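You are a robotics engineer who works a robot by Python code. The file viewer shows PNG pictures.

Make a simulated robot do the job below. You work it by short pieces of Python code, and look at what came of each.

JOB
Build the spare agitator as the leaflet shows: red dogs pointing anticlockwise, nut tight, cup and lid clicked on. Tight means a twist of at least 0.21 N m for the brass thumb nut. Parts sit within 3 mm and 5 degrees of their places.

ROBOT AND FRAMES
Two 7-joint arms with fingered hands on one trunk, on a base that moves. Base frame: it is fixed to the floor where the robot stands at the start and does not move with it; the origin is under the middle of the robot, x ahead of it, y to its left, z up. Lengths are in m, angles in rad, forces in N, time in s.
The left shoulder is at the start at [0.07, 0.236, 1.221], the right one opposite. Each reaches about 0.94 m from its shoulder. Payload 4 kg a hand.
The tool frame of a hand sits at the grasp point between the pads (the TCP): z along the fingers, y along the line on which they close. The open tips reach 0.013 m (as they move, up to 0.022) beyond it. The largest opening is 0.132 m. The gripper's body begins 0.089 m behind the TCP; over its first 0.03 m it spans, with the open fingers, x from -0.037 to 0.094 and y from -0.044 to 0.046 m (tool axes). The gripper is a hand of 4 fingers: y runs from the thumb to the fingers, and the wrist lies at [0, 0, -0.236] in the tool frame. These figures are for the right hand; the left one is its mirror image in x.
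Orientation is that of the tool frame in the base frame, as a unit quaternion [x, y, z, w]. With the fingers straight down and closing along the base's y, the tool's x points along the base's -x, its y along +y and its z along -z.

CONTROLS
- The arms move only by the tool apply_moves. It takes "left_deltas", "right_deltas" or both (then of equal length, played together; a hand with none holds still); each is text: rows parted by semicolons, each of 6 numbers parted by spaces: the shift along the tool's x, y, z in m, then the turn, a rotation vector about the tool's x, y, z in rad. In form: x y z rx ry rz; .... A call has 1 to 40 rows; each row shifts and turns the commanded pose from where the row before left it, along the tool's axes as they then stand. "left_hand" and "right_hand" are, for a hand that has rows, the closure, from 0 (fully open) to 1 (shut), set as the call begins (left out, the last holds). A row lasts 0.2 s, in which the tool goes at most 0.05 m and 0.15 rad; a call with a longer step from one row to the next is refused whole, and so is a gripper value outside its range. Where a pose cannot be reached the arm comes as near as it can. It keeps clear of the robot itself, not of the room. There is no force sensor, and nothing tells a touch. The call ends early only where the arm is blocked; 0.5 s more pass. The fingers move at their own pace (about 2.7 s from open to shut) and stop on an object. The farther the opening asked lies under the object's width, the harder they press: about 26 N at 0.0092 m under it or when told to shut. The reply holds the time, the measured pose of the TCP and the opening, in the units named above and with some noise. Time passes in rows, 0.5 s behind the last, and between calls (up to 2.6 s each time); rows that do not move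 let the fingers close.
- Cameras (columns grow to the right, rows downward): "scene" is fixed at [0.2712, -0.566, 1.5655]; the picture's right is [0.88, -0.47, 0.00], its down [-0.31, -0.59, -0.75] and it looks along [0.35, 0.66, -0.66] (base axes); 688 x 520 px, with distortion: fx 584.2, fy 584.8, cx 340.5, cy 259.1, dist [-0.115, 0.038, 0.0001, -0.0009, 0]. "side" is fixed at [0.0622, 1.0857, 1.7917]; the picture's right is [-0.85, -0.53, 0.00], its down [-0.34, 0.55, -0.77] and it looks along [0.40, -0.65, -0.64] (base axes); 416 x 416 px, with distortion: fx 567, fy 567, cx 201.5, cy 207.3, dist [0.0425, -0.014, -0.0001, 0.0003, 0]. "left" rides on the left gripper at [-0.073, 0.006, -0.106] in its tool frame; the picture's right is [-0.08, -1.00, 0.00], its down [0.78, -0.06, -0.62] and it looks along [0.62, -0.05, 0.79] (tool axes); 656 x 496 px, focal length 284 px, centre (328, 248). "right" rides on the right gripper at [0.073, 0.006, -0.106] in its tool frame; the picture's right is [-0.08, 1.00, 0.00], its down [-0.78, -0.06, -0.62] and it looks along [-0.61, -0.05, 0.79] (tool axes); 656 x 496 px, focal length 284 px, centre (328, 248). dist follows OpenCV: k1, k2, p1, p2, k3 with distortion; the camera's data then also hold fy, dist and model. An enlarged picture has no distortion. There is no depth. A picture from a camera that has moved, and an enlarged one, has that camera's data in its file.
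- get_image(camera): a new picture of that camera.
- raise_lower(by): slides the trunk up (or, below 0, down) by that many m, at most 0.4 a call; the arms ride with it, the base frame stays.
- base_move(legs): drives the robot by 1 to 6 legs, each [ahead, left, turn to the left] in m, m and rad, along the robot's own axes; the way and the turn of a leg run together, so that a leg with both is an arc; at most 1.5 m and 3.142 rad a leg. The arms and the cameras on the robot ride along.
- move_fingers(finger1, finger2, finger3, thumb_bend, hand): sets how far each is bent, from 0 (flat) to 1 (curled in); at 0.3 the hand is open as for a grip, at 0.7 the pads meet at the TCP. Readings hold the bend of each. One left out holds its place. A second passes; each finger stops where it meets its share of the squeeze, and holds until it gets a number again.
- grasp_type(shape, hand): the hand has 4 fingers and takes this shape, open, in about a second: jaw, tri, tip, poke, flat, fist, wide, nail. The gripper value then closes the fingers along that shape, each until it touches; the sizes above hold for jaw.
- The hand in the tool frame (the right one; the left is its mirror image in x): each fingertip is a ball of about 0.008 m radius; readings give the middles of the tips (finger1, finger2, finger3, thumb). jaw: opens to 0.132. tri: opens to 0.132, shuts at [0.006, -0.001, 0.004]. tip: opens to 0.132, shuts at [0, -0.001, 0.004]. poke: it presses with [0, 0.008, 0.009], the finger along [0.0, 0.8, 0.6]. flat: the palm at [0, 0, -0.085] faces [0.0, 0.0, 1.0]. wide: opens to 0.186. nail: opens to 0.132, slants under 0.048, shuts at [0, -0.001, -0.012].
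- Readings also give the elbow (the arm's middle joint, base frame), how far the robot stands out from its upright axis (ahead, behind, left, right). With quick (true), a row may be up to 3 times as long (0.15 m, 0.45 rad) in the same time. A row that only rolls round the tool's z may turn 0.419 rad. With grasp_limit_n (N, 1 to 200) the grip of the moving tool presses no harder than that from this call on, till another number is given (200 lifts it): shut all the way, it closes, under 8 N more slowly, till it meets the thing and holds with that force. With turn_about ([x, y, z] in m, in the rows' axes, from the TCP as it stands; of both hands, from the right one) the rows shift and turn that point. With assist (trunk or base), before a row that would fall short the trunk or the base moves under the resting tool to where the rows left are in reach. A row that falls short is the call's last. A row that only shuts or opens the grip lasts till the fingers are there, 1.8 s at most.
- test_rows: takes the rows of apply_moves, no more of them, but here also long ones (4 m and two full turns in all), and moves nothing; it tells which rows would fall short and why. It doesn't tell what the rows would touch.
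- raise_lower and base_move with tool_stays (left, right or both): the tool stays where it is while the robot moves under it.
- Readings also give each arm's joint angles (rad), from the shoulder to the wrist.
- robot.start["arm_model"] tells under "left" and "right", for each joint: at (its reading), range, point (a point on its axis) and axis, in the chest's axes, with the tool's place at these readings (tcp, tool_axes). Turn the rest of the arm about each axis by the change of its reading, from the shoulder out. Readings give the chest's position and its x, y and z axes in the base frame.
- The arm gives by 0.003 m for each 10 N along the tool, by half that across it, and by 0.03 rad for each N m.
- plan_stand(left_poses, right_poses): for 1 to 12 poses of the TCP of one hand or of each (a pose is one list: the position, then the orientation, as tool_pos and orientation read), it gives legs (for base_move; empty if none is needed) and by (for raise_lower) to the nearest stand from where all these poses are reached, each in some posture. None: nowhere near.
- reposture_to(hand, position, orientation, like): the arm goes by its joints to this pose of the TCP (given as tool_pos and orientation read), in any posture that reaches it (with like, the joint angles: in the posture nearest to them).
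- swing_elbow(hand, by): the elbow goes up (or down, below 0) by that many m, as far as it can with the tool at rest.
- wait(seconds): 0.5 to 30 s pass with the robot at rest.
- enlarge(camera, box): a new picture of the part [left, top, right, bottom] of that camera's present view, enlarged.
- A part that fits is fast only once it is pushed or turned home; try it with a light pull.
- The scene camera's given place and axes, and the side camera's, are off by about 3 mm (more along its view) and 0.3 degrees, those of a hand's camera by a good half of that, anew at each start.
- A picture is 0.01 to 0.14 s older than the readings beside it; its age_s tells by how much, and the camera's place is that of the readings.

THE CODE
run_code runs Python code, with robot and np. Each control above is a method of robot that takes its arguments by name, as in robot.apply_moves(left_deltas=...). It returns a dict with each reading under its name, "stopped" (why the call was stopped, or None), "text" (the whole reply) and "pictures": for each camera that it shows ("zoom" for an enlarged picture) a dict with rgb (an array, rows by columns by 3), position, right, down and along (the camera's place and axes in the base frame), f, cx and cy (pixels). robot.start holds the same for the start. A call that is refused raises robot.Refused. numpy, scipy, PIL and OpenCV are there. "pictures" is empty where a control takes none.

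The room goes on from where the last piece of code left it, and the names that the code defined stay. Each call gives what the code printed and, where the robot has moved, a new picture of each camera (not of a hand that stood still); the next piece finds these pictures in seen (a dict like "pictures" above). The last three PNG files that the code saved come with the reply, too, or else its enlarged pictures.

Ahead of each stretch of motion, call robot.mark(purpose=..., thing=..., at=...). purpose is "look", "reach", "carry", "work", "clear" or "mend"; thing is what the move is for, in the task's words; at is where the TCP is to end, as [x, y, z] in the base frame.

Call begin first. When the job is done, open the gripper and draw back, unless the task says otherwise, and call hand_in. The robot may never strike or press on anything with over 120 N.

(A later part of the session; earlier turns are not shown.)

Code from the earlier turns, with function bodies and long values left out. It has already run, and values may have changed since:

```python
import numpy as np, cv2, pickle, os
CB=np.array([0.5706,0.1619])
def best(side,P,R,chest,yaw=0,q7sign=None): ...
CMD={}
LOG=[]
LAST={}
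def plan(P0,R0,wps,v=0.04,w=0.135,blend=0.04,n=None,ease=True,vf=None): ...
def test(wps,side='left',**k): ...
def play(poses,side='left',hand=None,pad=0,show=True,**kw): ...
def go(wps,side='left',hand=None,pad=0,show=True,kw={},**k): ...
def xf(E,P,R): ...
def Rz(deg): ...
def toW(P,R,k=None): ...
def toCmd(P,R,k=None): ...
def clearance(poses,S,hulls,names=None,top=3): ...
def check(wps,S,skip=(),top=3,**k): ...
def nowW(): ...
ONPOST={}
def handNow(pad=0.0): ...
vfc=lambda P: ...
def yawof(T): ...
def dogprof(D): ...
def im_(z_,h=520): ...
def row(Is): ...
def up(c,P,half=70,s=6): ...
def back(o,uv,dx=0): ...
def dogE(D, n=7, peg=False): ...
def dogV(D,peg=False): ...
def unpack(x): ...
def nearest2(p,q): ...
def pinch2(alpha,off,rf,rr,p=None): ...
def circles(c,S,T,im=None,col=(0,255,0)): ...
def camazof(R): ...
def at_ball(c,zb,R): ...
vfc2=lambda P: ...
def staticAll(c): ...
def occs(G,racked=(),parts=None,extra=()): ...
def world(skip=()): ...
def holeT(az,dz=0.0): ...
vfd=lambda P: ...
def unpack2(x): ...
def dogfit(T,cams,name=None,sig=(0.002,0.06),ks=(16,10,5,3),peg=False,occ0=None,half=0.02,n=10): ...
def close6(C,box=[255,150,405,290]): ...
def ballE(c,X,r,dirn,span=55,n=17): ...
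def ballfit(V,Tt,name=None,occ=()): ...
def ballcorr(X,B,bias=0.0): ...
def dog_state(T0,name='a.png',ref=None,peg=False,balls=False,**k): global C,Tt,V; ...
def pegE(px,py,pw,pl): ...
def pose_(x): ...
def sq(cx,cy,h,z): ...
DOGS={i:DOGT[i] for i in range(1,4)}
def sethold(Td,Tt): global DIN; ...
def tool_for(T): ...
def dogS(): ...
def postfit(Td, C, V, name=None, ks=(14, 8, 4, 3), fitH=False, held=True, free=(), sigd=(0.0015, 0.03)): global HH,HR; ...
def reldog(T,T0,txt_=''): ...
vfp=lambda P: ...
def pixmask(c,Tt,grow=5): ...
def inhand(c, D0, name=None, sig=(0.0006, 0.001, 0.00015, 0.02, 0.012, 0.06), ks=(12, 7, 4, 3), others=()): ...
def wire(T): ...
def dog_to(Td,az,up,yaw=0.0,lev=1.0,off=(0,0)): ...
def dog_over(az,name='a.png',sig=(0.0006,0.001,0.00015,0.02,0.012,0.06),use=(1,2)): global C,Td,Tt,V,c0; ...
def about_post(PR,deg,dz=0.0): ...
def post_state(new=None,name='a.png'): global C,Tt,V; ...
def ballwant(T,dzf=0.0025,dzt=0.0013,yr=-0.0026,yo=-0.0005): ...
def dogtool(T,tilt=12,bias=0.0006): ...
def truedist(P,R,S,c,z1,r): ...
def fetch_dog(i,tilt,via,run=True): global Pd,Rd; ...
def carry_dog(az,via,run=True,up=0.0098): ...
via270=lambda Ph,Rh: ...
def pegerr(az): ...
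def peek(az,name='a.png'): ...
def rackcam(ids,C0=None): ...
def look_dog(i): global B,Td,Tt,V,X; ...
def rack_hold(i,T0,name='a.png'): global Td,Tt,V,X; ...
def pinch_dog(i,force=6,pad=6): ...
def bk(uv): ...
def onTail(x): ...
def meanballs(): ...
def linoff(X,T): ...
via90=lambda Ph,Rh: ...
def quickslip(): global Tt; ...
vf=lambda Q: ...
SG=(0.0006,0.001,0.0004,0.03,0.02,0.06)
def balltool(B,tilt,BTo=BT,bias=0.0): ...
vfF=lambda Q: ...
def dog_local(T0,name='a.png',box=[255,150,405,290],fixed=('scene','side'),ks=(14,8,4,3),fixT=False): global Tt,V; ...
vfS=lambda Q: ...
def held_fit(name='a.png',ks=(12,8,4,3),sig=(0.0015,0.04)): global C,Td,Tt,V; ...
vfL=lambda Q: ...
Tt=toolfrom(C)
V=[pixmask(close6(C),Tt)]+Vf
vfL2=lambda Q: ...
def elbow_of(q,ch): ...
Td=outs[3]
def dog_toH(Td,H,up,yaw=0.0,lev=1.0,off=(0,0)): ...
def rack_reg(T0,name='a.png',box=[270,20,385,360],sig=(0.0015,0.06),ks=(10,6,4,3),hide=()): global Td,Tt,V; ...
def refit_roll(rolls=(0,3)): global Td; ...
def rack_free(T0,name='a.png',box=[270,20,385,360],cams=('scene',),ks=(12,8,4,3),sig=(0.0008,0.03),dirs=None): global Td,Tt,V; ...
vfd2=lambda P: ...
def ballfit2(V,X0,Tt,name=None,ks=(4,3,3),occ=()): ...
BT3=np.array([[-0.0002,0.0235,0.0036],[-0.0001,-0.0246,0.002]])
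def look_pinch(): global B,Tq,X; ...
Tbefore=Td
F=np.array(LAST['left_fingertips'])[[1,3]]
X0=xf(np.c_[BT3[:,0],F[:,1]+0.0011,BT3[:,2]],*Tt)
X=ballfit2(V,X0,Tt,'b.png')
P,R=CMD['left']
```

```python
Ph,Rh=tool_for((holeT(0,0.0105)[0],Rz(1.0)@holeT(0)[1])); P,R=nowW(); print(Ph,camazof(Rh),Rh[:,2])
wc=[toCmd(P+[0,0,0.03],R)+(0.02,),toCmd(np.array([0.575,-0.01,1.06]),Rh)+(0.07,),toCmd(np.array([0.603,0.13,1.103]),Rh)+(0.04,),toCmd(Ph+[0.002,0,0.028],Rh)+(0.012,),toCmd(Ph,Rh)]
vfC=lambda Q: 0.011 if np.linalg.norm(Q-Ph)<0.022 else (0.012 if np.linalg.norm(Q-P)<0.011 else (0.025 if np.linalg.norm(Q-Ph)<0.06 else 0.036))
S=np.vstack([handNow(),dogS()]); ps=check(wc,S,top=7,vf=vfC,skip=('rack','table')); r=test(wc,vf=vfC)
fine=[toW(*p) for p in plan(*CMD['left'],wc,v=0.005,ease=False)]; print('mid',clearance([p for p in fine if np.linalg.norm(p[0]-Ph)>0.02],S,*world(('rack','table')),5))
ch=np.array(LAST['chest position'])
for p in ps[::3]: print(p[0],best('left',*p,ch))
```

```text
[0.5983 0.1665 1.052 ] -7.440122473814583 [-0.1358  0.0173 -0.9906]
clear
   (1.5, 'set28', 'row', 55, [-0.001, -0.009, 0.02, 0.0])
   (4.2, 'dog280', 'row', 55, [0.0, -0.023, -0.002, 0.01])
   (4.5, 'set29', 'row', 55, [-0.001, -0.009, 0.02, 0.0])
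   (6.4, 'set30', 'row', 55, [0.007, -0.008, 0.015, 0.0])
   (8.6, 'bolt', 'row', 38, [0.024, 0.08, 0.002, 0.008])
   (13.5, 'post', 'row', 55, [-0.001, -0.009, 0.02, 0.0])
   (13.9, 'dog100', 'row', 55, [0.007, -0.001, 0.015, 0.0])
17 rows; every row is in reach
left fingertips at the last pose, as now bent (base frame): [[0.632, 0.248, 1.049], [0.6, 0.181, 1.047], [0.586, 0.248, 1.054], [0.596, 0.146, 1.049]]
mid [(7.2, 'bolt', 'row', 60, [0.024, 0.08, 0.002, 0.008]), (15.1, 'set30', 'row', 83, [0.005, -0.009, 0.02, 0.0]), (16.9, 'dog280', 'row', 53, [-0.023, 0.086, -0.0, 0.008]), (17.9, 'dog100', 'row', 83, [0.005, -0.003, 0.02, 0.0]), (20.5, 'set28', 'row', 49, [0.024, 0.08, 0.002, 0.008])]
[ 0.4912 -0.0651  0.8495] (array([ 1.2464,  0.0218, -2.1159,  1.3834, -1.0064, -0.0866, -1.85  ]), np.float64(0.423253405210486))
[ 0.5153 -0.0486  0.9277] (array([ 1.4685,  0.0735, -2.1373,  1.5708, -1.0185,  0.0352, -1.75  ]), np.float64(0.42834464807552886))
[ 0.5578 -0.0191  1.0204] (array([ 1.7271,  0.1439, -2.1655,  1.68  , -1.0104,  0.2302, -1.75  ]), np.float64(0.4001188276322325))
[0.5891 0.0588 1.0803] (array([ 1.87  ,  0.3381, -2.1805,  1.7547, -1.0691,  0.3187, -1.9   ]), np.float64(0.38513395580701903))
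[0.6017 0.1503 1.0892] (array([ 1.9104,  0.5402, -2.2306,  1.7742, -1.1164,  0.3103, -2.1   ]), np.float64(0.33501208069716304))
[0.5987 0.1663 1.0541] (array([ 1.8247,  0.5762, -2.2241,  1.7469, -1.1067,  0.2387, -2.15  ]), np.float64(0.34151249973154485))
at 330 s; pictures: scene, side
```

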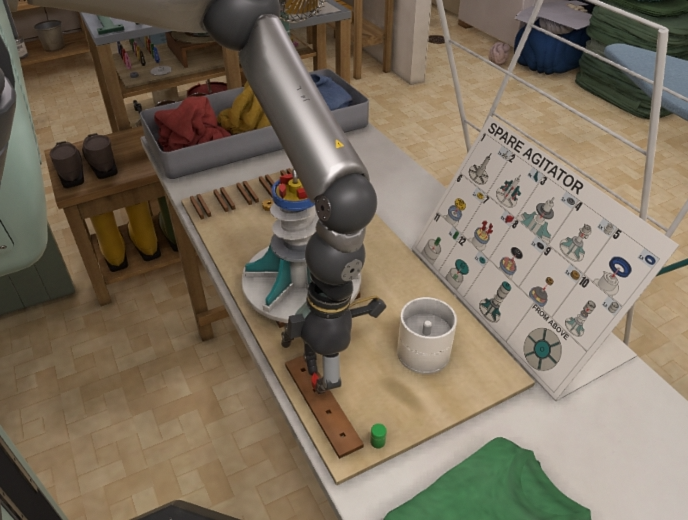

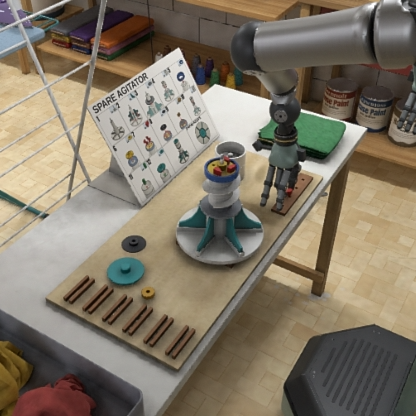

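```python
wc=[toCmd(P+[0,0,0.03],R)+(0.02,),toCmd(np.array([0.58,-0.015,1.095]),Rh)+(0.07,),toCmd(np.array([0.606,0.135,1.11]),Rh)+(0.035,),toCmd(Ph+[0.002,0,0.028],Rh)+(0.012,),toCmd(Ph,Rh)]
fine=[toW(*p) for p in plan(*CMD['left'],wc,v=0.005,ease=False)]; cl=clearance([p for p in fine if np.linalg.norm(p[0]-Ph)>0.02],S,*world(('rack','table')),5); print(cl)
assert cl[0][0]>13
r=test(wc,vf=vfC); assert 'every row is in reach' in r['text']
go(wc,vf=vfC); print(LAST['left_fingertips'])
dog_over(0,'a.png',sig=SG); peek(0,'b.png')
```

```text
[(15.3, 'set30', 'row', 89, [0.005, -0.009, 0.02, 0.0]), (15.5, 'bolt', 'row', 89, [0.008, -0.004, 0.015, 0.0]), (17.6, 'dog100', 'row', 89, [0.005, -0.003, 0.02, 0.0]), (20.7, 'dog280', 'row', 88, [0.005, -0.009, 0.02, 0.0]), (26.3, 'set28', 'row', 89, [-0.001, -0.009, 0.02, 0.0])]
18 rows; every row is in reach
left fingertips at the last pose, as now bent (base frame): [[0.632, 0.248, 1.049], [0.6, 0.181, 1.047], [0.586, 0.248, 1.054], [0.596, 0.146, 1.049]]
t 334.1 stopped None pos [0.5982 0.1653 1.0525] err mm [-0.3 -1.   1.4] mrad [ 4. -0.  4.] grip 0.0193 q [ 1.78  0.6  -2.14  1.75 -1.17  0.2  -2.15] chest [0.1124, -0.0506, 1.446]
[[-0.0232, 0.0859, -0.0002], [-0.0001, 0.0157, 0.0055], [0.0237, 0.0801, 0.0023], [0.0003, -0.0203, 0.0027]]
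edge fit: [(731, 0.67)]
pnp corr [-0.3271  0.7673 -0.5931] [0.5096 0.4931 1.1483] sd [0.14 0.12 0.11 0.4  0.46 0.59]
tool in W [0.5977 0.1664 1.0525] off cmd mm [-0.6 -0.1  0.5] mrad [3.3 0.2 4.2]
edge fit: [(286, 0.6), (402, 0.4), (428, 0.36)]
ring [ 0.33 -1.15]
carrier [ 0.14 -0.1 ] yaw -91.58 cam offs [ 0.2 -0.  -0.2 -0.3  0.5 -0.4 -0.  -0.3 -0.5 -0.   0.1 -0.1]
  dog at 180 [-0.2   0.03  0.  ] yaw in hole -2.4
  dog at 270 [0.05 0.18 0.  ] yaw in hole 2.5
  dog at 90 [ 0.49 -0.06  0.  ] yaw in hole 2.6
edge fit: [(160, 0.39), (66, 0.16), (149, 0.31)]
slip (fwd,in,up) mm [ 0.1  -0.14 -0.04] deg [-0.5  0.7 -0.1]
rel hole foot (fwd,inward,up) mm [-0.18  0.38 10.8 ] peg end [-0.23  0.33  4.8 ] roll,pitch,yaw deg [-0.5  0.5  0.2] sd [0.05 0.05 0.06 3.77 5.3  5.51]
at 334 s; pictures: scene, left, side, b.png
```

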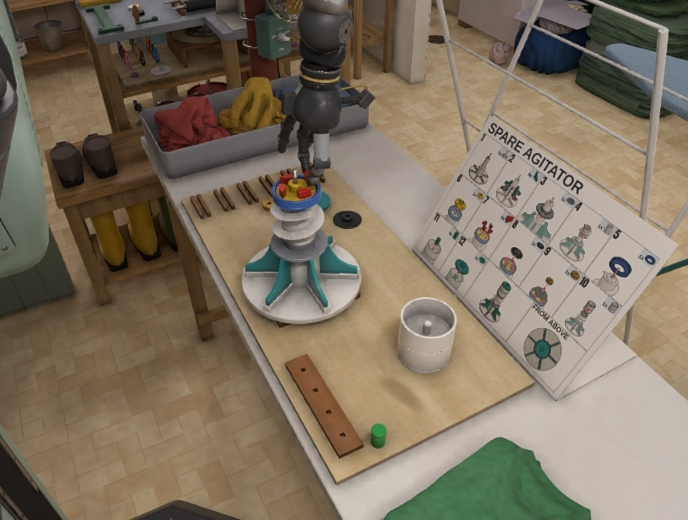

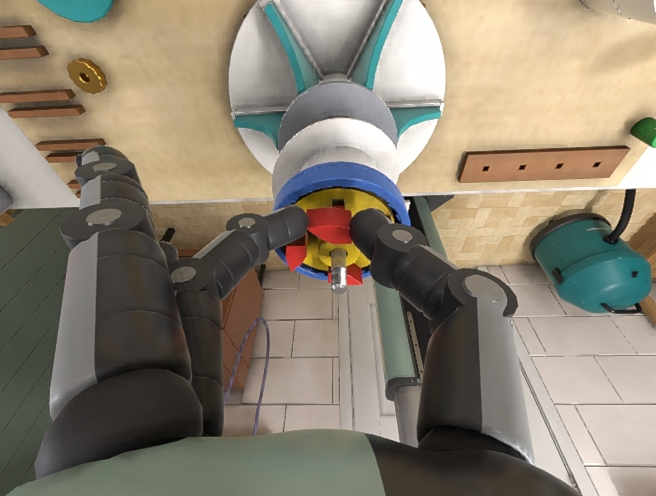

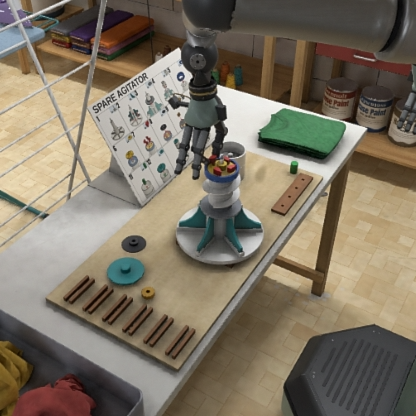

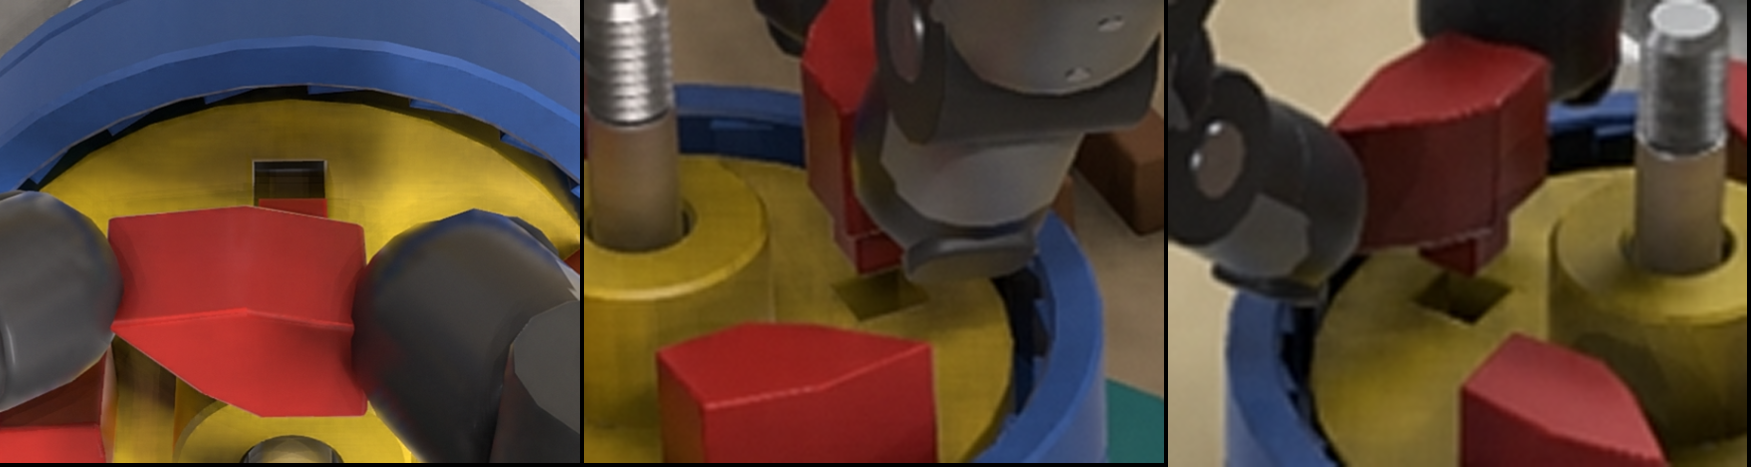

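```python
w=dog_to(Td,0,0.0016,yaw=1.2,lev=0.5); print((w[0]-CMD['left'][0])*1000)
go([w],v=0.002,pad=1); dog_over(0,None,sig=SG); peek(0,'b.png')
```

```text
[ 0.3234  0.2418 -3.1975]
t 335.0 stopped None pos [0.5999 0.1638 1.0497] err mm [ 1.1 -2.8  1.8] mrad [ 7.  5. -2.] grip 0.0193 q [ 1.77  0.59 -2.14  1.73 -1.18  0.21 -2.15] chest [0.1125, -0.0509, 1.446]
edge fit: [(732, 0.62)]
pnp corr [-0.7674  1.4386 -1.1348] [0.2575 1.8215 1.5839] sd [0.14 0.12 0.1  0.39 0.48 0.59]
tool in W [0.5986 0.1658 1.0492] off cmd mm [-0.1 -0.9  0.4] mrad [5.3 5.3 0.1]
edge fit: [(282, 0.64), (400, 0.37), (420, 0.33)]
ring [ 0.25 -1.24]
carrier [ 0.21 -0.12] yaw -91.59 cam offs [ 0.1  0.  -0.3 -0.3  1.1  0.1 -0.1 -0.3 -0.5 -0.   0.1 -0.1]
  dog at 180 [-0.19 -0.04  0.  ] yaw in hole -2.4
  dog at 270 [-0.02  0.17  0.  ] yaw in hole 2.4
  dog at 90 [ 0.55 -0.08  0.  ] yaw in hole 2.6
edge fit: [(162, 0.47), (76, 0.43), (148, 0.28)]
slip (fwd,in,up) mm [-0.02  0.03 -0.02] deg [-0.2 -0.1 -0.2]
rel hole foot (fwd,inward,up) mm [-0.65 -0.22  7.42] peg end [-0.66 -0.23  1.42] roll,pitch,yaw deg [-0.1  0.1  0.8] sd [0.05 0.05 0.05 3.77 5.11 5.47]
at 335 s; pictures: scene, left, side, b.png
```

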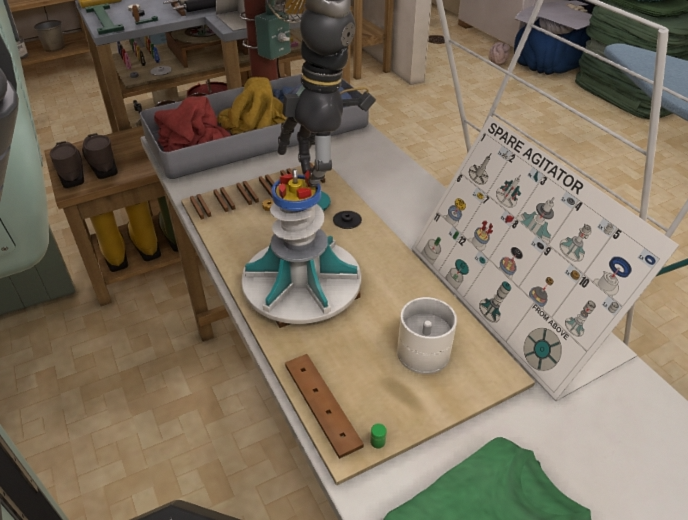

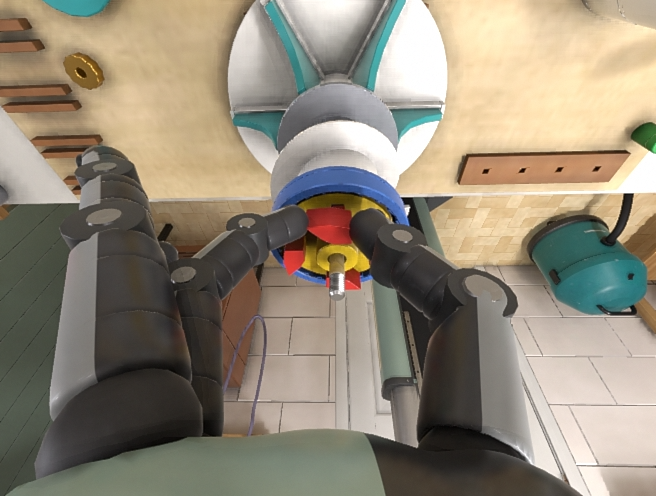

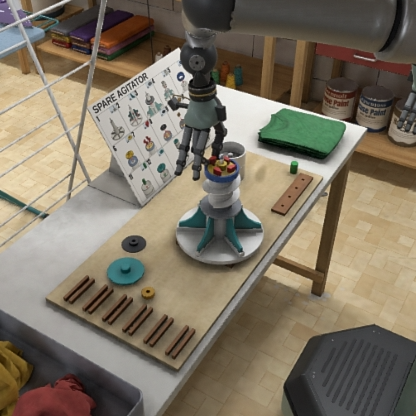

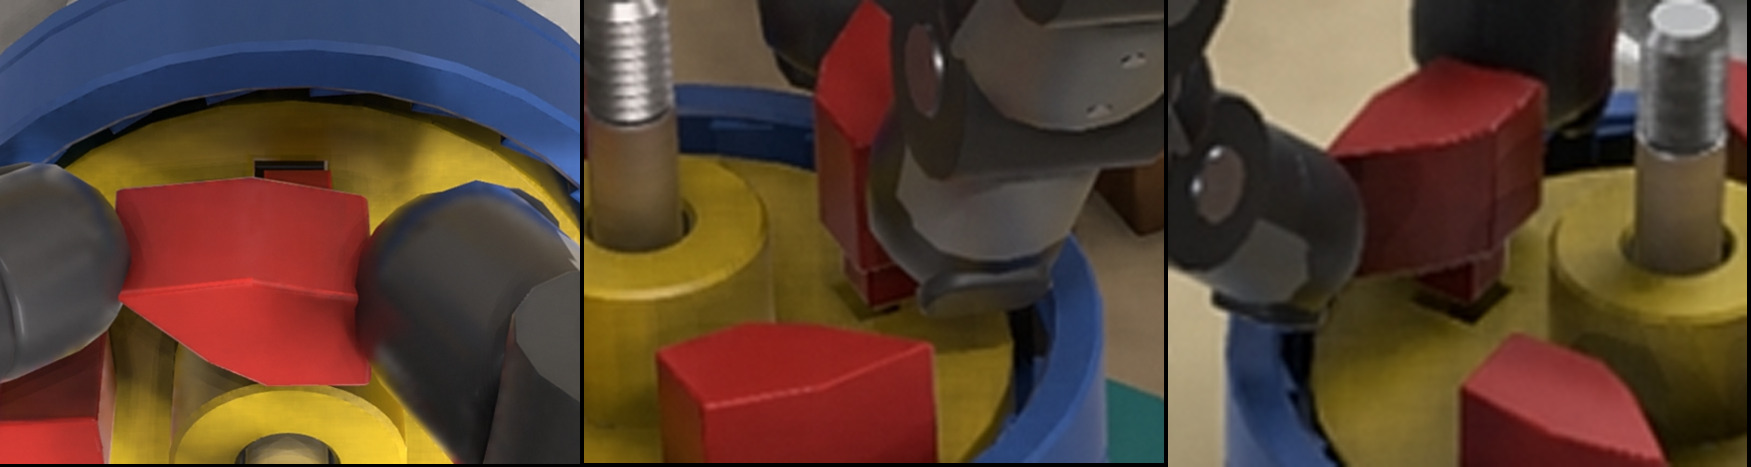

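```python
P,R=CMD['left']; play([(P+[-0.0001,0.0005,-0.0003],R)],pad=2); dog_over(0,None,sig=SG); peek(0,'b.png')
```

```text
t 335.9 stopped None pos [0.5988 0.1661 1.0488] err mm [ 0.1 -1.   1.2] mrad [ 7.  5. -2.] grip 0.0189 q [ 1.77  0.59 -2.14  1.73 -1.18  0.21 -2.15] chest [0.1124, -0.0509, 1.446]
edge fit: [(731, 0.59)]
pnp corr [ 0.0086  0.3821 -0.8838] [0.1274 2.1282 1.8084] sd [0.14 0.12 0.1  0.38 0.47 0.6 ]
tool in W [0.5984 0.1667 1.0487] off cmd mm [-0.1 -0.5  0.2] mrad [5.2 5.6 0.3]
edge fit: [(280, 0.58), (400, 0.36), (406, 0.33)]
ring [ 0.27 -1.19]
carrier [ 0.22 -0.13] yaw -91.12 cam offs [ 0.   0.  -0.3 -0.3  0.6  0.1 -0.1 -0.4 -0.5 -0.   0.1 -0.1]
  dog at 180 [-0.37 -0.04  0.  ] yaw in hole -2.9
  dog at 270 [-0.2   0.17  0.  ] yaw in hole 2.0
  dog at 90 [ 0.37 -0.07  0.  ] yaw in hole 2.1
edge fit: [(162, 0.43), (71, 0.24), (132, 0.28)]
slip (fwd,in,up) mm [ 0.03  0.04 -0.05] deg [-0.   0.1  0.1]
rel hole foot (fwd,inward,up) mm [0.02 0.05 6.92] peg end [-0.    0.04  0.92] roll,pitch,yaw deg [-0.1  0.2  0.4] sd [0.05 0.05 0.06 3.78 5.31 5.61]
at 336 s; pictures: scene, side, b.png
```

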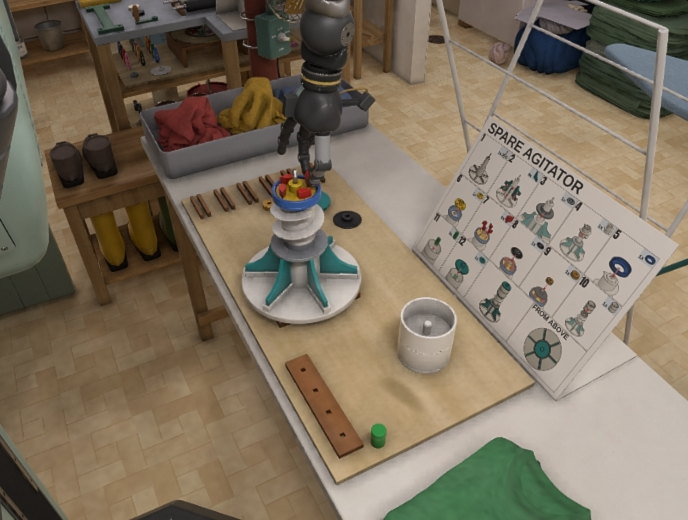

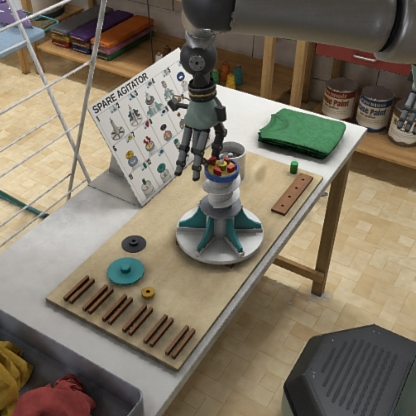

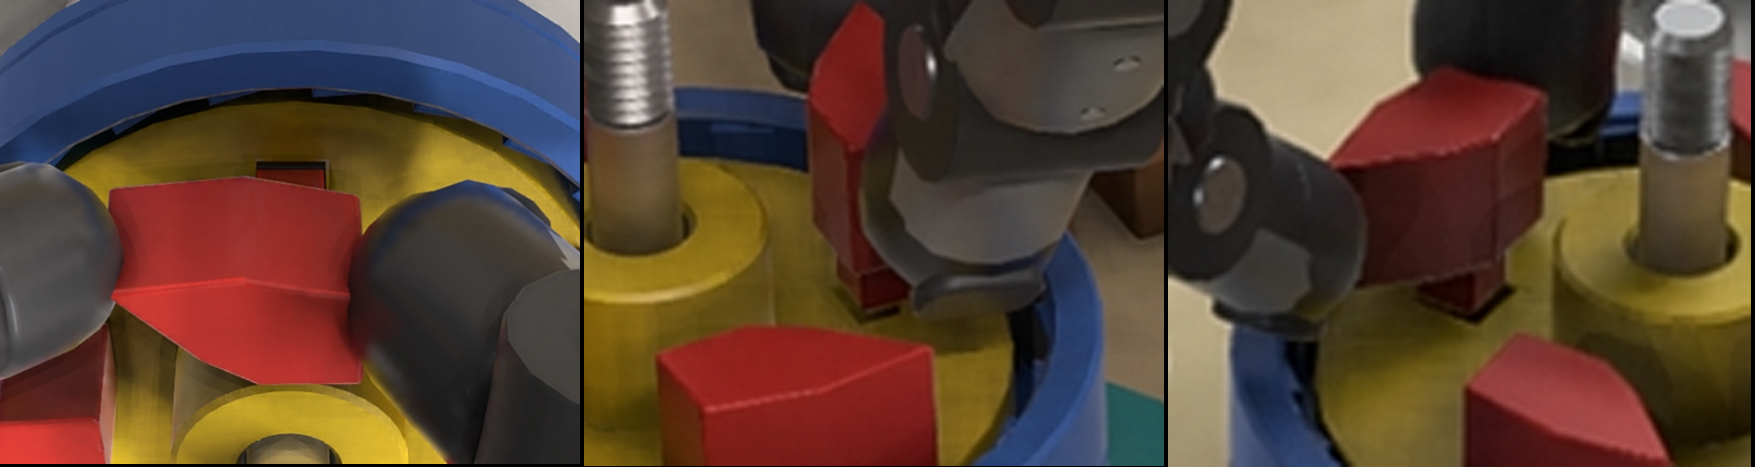

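```python
P,R=CMD['left']; play([(P+[0,0.00005,-0.001],R),(P+[0,0.0001,-0.0022],R),(P+[0,0.00015,-0.0036],R),(P+[0,0.0002,-0.0048],R)]); dog_over(0,None,sig=SG); peek(0,'b.png')
```

```text
t 337.0 stopped None pos [0.5995 0.1652 1.0452] err mm [ 0.8 -2.1  2.4] mrad [ 9.  5. -0.] grip 0.0177 q [ 1.76  0.59 -2.15  1.73 -1.17  0.2  -2.15] chest [0.1122, -0.0508, 1.446]
edge fit: [(712, 0.7)]
pnp corr [-0.7352  0.3828 -1.1877] [1.0036 1.5462 0.4379] sd [0.15 0.13 0.1  0.43 0.5  0.63]
tool in W [0.5983 0.1662 1.0445] off cmd mm [-0.3 -1.2  0.8] mrad [7.5 4.9 0.2]
edge fit: [(251, 0.51), (375, 0.41), (371, 0.4)]
ring [ 0.35 -0.74]
carrier [0.38 0.18] yaw -90.12 cam offs [-0.2  0.3 -0.1  1.1 -2.   1.  -0.1 -0.6 -0.6 -0.2  0.2 -0.3]
  dog at 180 [-0.7  -0.05  0.  ] yaw in hole -3.8
  dog at 270 [-0.65  0.04  0.  ] yaw in hole 1.0
  dog at 90 [-0.   -0.03  0.  ] yaw in hole 1.4
edge fit: [(150, 0.31), (68, 0.45), (118, 0.25)]
slip (fwd,in,up) mm [ 0.97 -0.27 -0.13] deg [0.9 1.9 0.1]
rel hole foot (fwd,inward,up) mm [-0.2   0.15  2.79] peg end [-0.4   0.21 -3.2 ] roll,pitch,yaw deg [ 0.6  1.9 -0.4] sd [0.05 0.05 0.06 3.67 5.79 5.85]
at 337 s; pictures: scene, left, side, b.png
```

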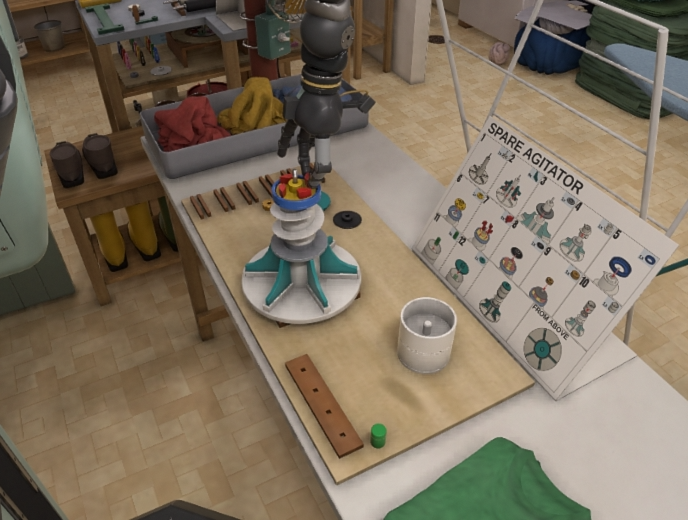

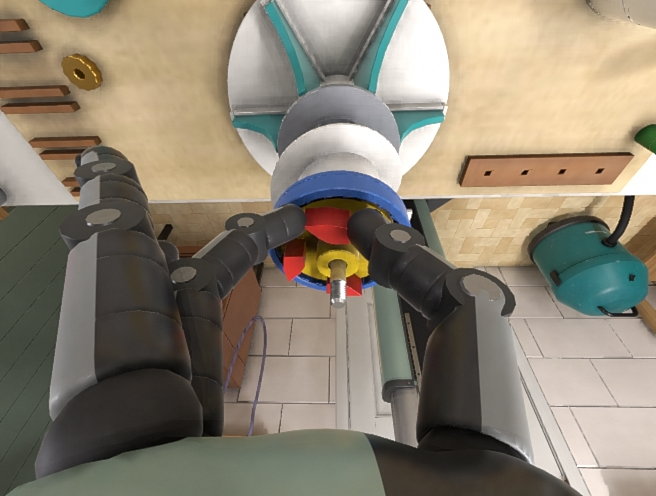

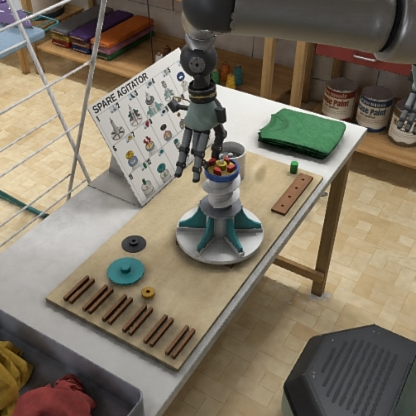

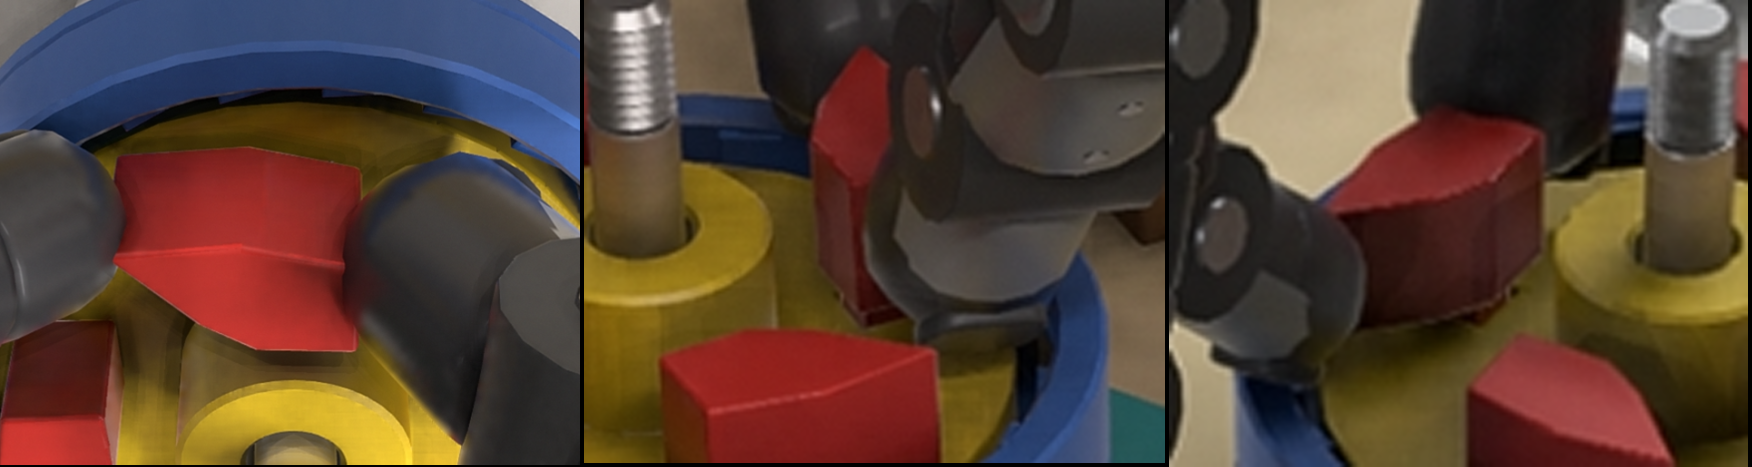

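```python
for l in LOG[-5:]: print(l['r']['time_s'],l['r']['left_grip_width'],l['r']['left_fingertips'],[v for k,v in l['r'].items() if 'bend' in k and 'left' in k])
F=np.array(LAST['left_fingertips']); X=xf(F,*Tt); print(X, np.hypot(*(X[:,:2]-CB).T))
```

```text
330.1 0.0193 [[-0.0232, 0.0859, -0.0002], [-0.0001, 0.0157, 0.0055], [0.0237, 0.0801, 0.0023], [0.0003, -0.0203, 0.0027]] [[0.16, 0.65, 0.25, 0.63]]
334.1 0.0193 [[-0.0232, 0.0859, -0.0002], [-0.0001, 0.0157, 0.0055], [0.0237, 0.0801, 0.0023], [0.0003, -0.0203, 0.0027]] [[0.16, 0.65, 0.25, 0.63]]
335.0 0.0193 [[-0.0232, 0.0859, -0.0002], [-0.0001, 0.0157, 0.0055], [0.0237, 0.0801, 0.0023], [0.0003, -0.0203, 0.0027]] [[0.16, 0.65, 0.25, 0.63]]
335.9 0.0189 [[-0.0232, 0.0859, -0.0002], [-0.0001, 0.0157, 0.0055], [0.0237, 0.0801, 0.0023], [0.0003, -0.0188, 0.0029]] [[0.16, 0.65, 0.24, 0.64]]
337.0 0.0177 [[-0.0232, 0.0859, -0.0002], [0.0003, 0.0159, 0.0054], [0.0229, 0.0798, 0.0029], [-0.0001, -0.0176, 0.0026]] [[0.16, 0.64, 0.24, 0.64]]
[[0.6306 0.2494 1.0421]
 [0.599  0.1825 1.0392]
 [0.5841 0.2483 1.0457]
 [0.5961 0.1491 1.0415]] [0.1061 0.035  0.0875 0.0285]
at 337 s; pictures: none, as the robot has not moved
```

```python
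P,R=CMD['left']; play([(P+[0,0.0003,0],R)],hand=1.0,pad=2,grasp_limit_n=2); print(LAST['left_fingertips']); dog_over(0,None,sig=SG); peek(0,'b.png')
```

```text
t 338.1 stopped None pos [0.5998 0.1658 1.0444] err mm [ 1.1 -1.8  1.6] mrad [ 3.  3. -2.] grip 0.0191 q [ 1.76  0.59 -2.15  1.73 -1.17  0.2  -2.15] chest [0.1123, -0.0509, 1.446]
[[-0.0233, 0.0964, -0.0058], [-0.0005, 0.017, 0.0056], [0.0225, 0.0906, -0.0028], [0.0002, -0.02, 0.003]]
edge fit: [(718, 0.67)]
pnp corr [-0.8024  0.6755 -0.7877] [3.3216 3.3159 1.5522] sd [0.15 0.12 0.1  0.4  0.5  0.6 ]
tool in W [0.5983 0.1672 1.0445] off cmd mm [-0.3 -0.6  0.8] mrad [5.5 5.6 0.2]
edge fit: [(281, 0.5), (376, 0.34), (395, 0.33)]
ring [ 0.35 -0.73]
carrier [0.34 0.13] yaw -89.41 cam offs [-0.  -0.1 -0.1  0.2 -0.3 -0.2 -0.1 -0.5 -0.5 -0.1  0.2 -0.2]
  dog at 180 [-0.92 -0.05  0.  ] yaw in hole -4.1
  dog at 270 [-0.83  0.1   0.  ] yaw in hole 0.5
  dog at 90 [-0.19 -0.11  0.  ] yaw in hole 1.3
edge fit: [(171, 0.38), (78, 0.17), (147, 0.42)]
slip (fwd,in,up) mm [-0.72  0.19 -0.08] deg [-0.6 -1.2 -0.3]
rel hole foot (fwd,inward,up) mm [-0.35  0.25  2.62] peg end [-0.43  0.27 -3.38] roll,pitch,yaw deg [ 0.2  0.8 -1.5] sd [0.04 0.04 0.05 3.71 5.99 5.8 ]
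at 338 s; pictures: scene, side, b.png
```

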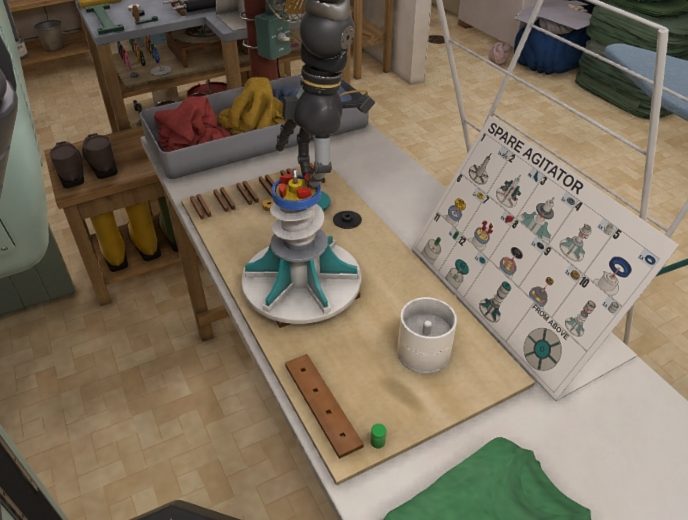

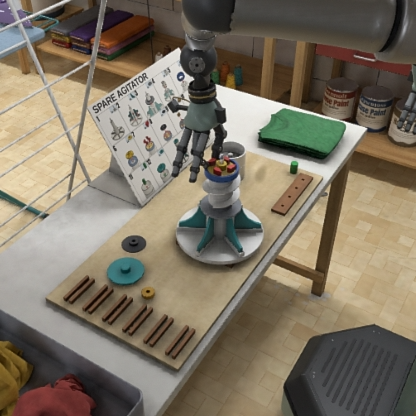

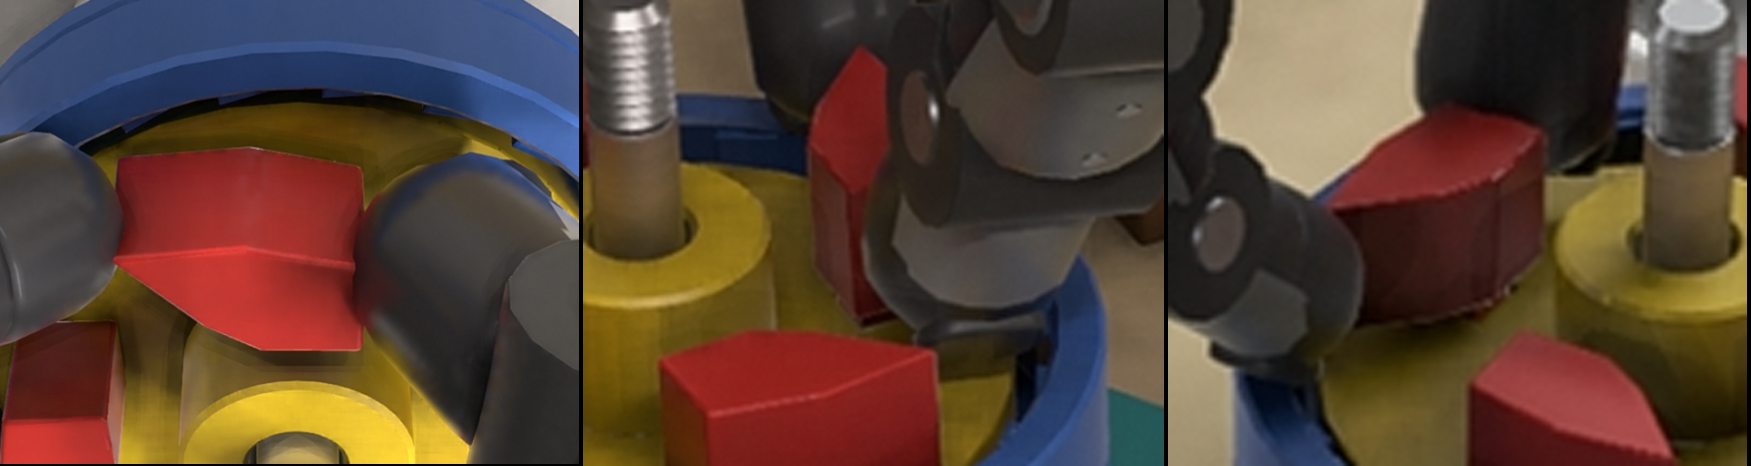

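```python
P,R=CMD['left']; robot.mark(purpose='clear',thing='red dog',at=(P+[0,0,0.02]).tolist())
play([(P,R),(P,R),(P+[0,0,0.001],R),(P+[0,0,0.007],R),(P+[0.001,0,0.02],R)],hand=0.81); print(LAST['left_fingertips'])
ONPOST['yellow']=(ONPOST['yellow'][0],Rz(-91.1))
post_state(0,'a.png')
```

```text
t 340.2 stopped None pos [0.6008 0.1658 1.0643] err mm [ 1.1 -1.8  1.5] mrad [ 5.  5. -0.] grip 0.0256 q [ 1.79  0.6  -2.13  1.74 -1.2   0.23 -2.14] chest [0.1121, -0.0509, 1.4459]
[[-0.0222, 0.0975, -0.0077], [0.0, 0.0221, 0.005], [0.0229, 0.1017, -0.011], [0.0008, -0.0216, 0.0027]]
edge fit: [(874, 0.7)]
pnp corr [-0.1975 -0.0334 -0.2218] [1.3234 1.7273 0.2256] sd [0.13 0.12 0.11 0.37 0.43 0.58]
tool in W [0.6001 0.1664 1.0648] off cmd mm [ 0.5 -1.3  1.1] mrad [5.1 5.3 0.2]
edge fit: [(276, 0.51), (405, 0.39), (405, 0.32)]
ring [ 0.33 -0.82]
carrier [0.33 0.13] yaw -91.1 cam offs [-0.   0.1 -0.   0.1 -0.5  0.5 -0.  -0.4 -0.5 -0.   0.1 -0.1]
  dog at 180 [-0.22 -0.03  0.  ] yaw in hole -2.4
  dog at 270 [-0.13  0.14  0.  ] yaw in hole 2.2
  dog at 90 [ 0.54 -0.05  0.  ] yaw in hole 2.3
  dog at 0 [0.45 0.27 0.  ] yaw in hole -0.5
edge fit: [(116, 0.43), (75, 0.39), (103, 0.29)]
new dog foot (fwd,inward,up) mm [0.35 0.27 0.06] peg end [ 0.31  0.29 -5.94] roll,pitch,yaw deg [ 0.2  0.4 -0.2] sd [0.05 0.03 0.07 6.23 5.3  4.66]
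at 340 s; pictures: scene, left, side, a.png, b.png
```

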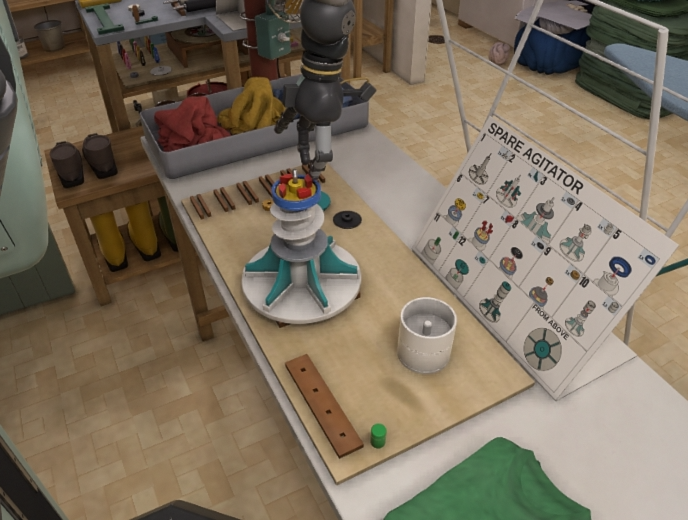

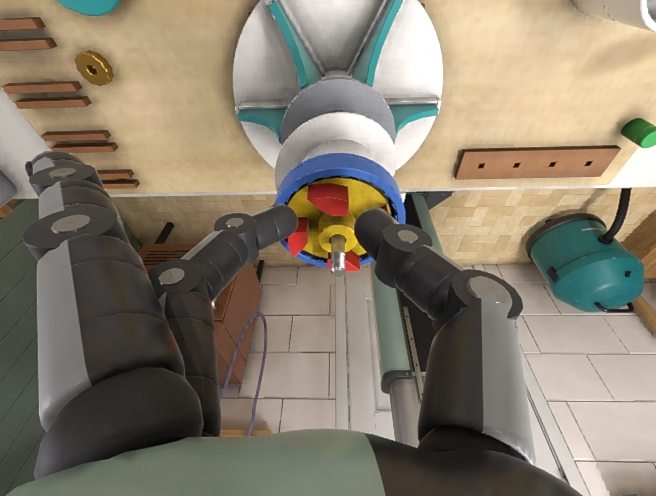

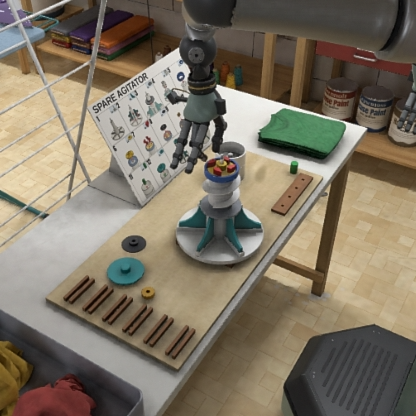

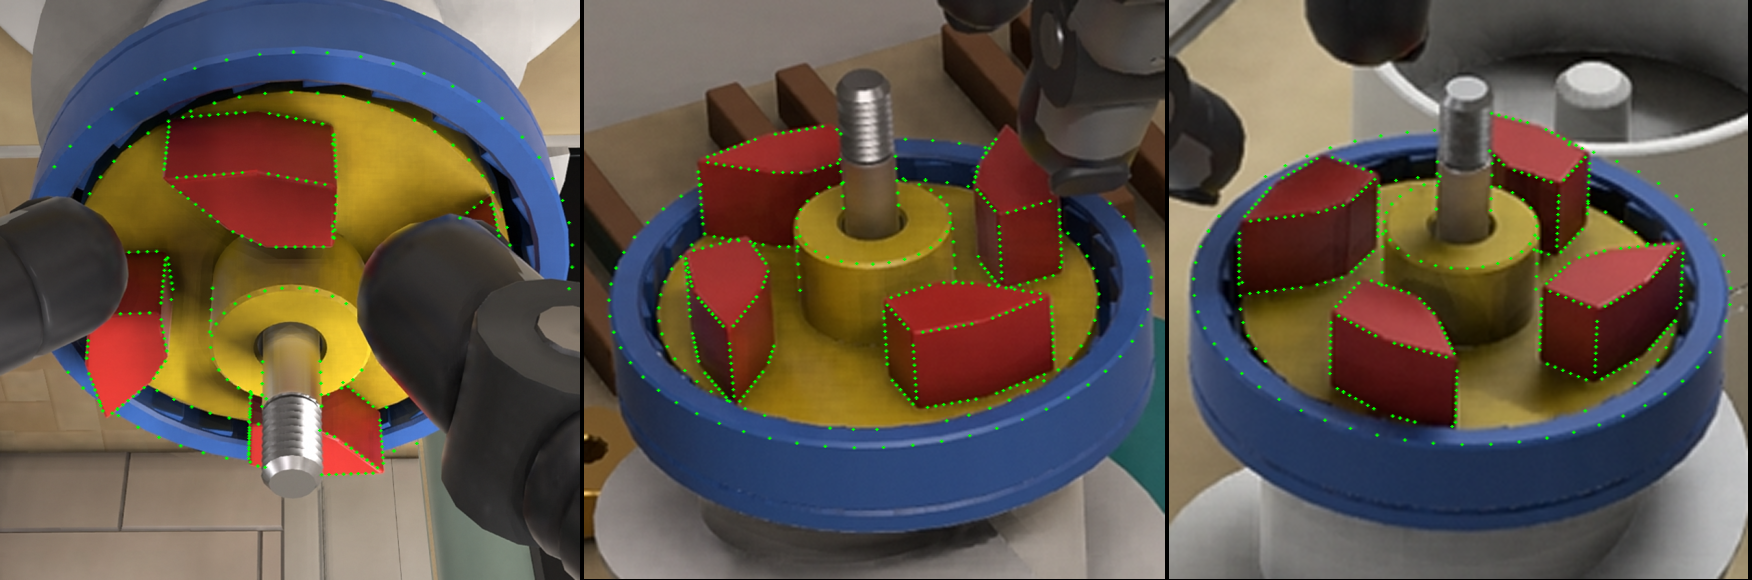

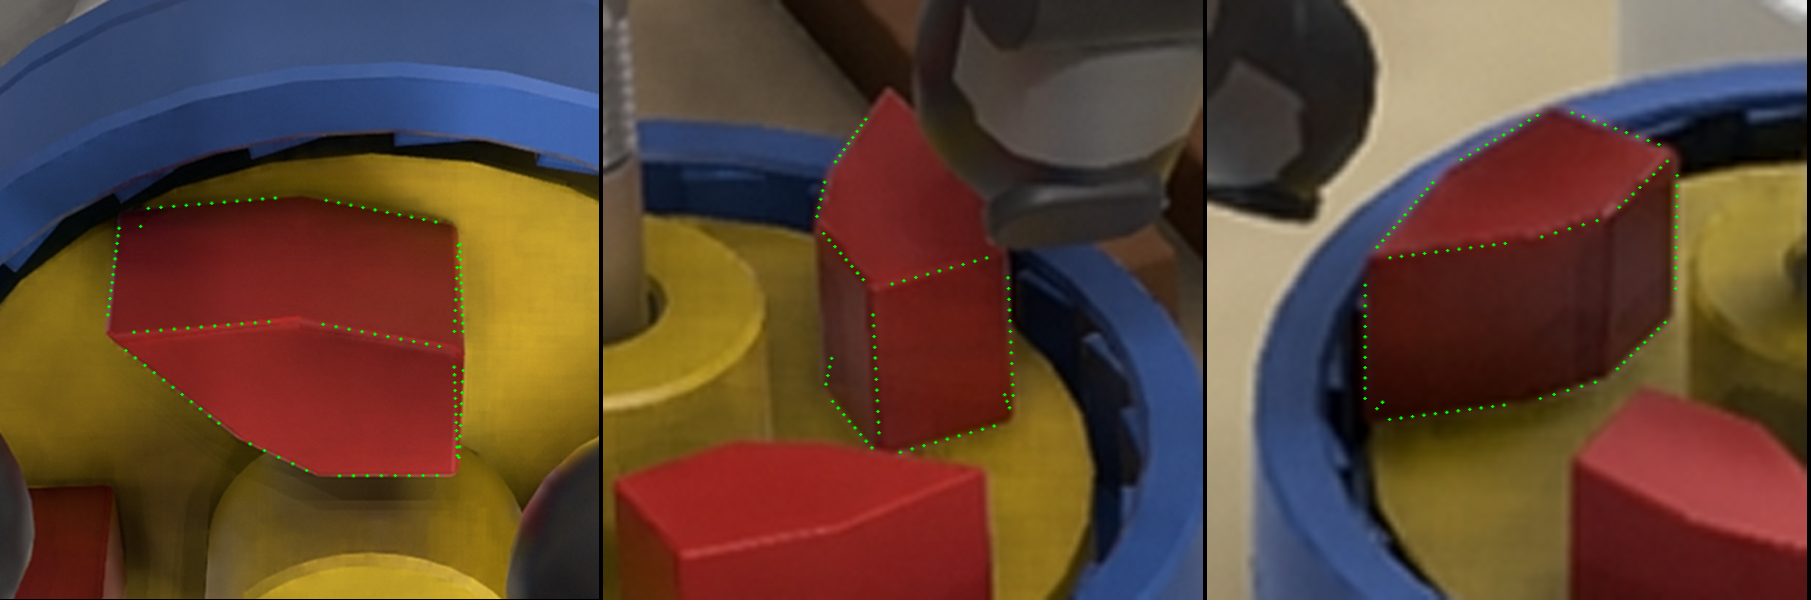

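```python
ONPOST['yellow']=(ONPOST['yellow'][0],Rz(-90.7))
T180=DOGS[190]; print(T180[0],yawof(T180))
P,R=nowW(); Rn=toW(*CMD['left'])[1]; fb=np.array([-0.0002,0.0221,0.0038])
Bn=xf(np.array([0.012,-0.0064-0.0083-0.0025,0.0138]),*T180)[0]; Pn=Bn-Rn@fb; print(Bn,Pn,np.hypot(*(Bn[:2]-CB)))
wn=[toCmd(np.array([0.595,0.158,1.092]),Rn)+(0.015,),toCmd(np.r_[Pn[0]-0.002,Pn[1],1.092],Rn)+(0.025,),toCmd(Pn+[-0.002,0,0.012],Rn)+(0.004,),toCmd(Pn,Rn)]
vfN=lambda Q: 0.008 if np.linalg.norm(Q-Pn)<0.014 else 0.03
ps=check(wn,handNow(),top=6,vf=vfN); r=test(wn,vf=vfN)
```

```text
[0.5485 0.1627 1.028 ] -93.46273660211138
[0.5306 0.1517 1.0418] [0.5285 0.1297 1.0455] 0.041263765273655675
clear
   (-0.0, 'dog190', 'row', 17, [0.0, 0.03, -0.005, 0.009])
   (1.1, 'set28', 'row', 17, [0.0, 0.022, 0.005, 0.008])
   (4.1, 'set29', 'row', 17, [0.0, 0.022, 0.005, 0.008])
   (11.5, 'bolt', 'row', 4, [0.0, 0.022, 0.005, 0.008])
   (13.2, 'post', 'row', 17, [0.0, 0.022, 0.005, 0.008])
   (14.9, 'set30', 'row', 17, [0.0, 0.037, -0.015, 0.01])
8 rows; every row is in reach
left fingertips at the last pose, as now bent (base frame): [[0.563, 0.222, 1.051], [0.531, 0.149, 1.041], [0.519, 0.231, 1.06], [0.526, 0.106, 1.042]]
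at 340 s; pictures: scene, side
```

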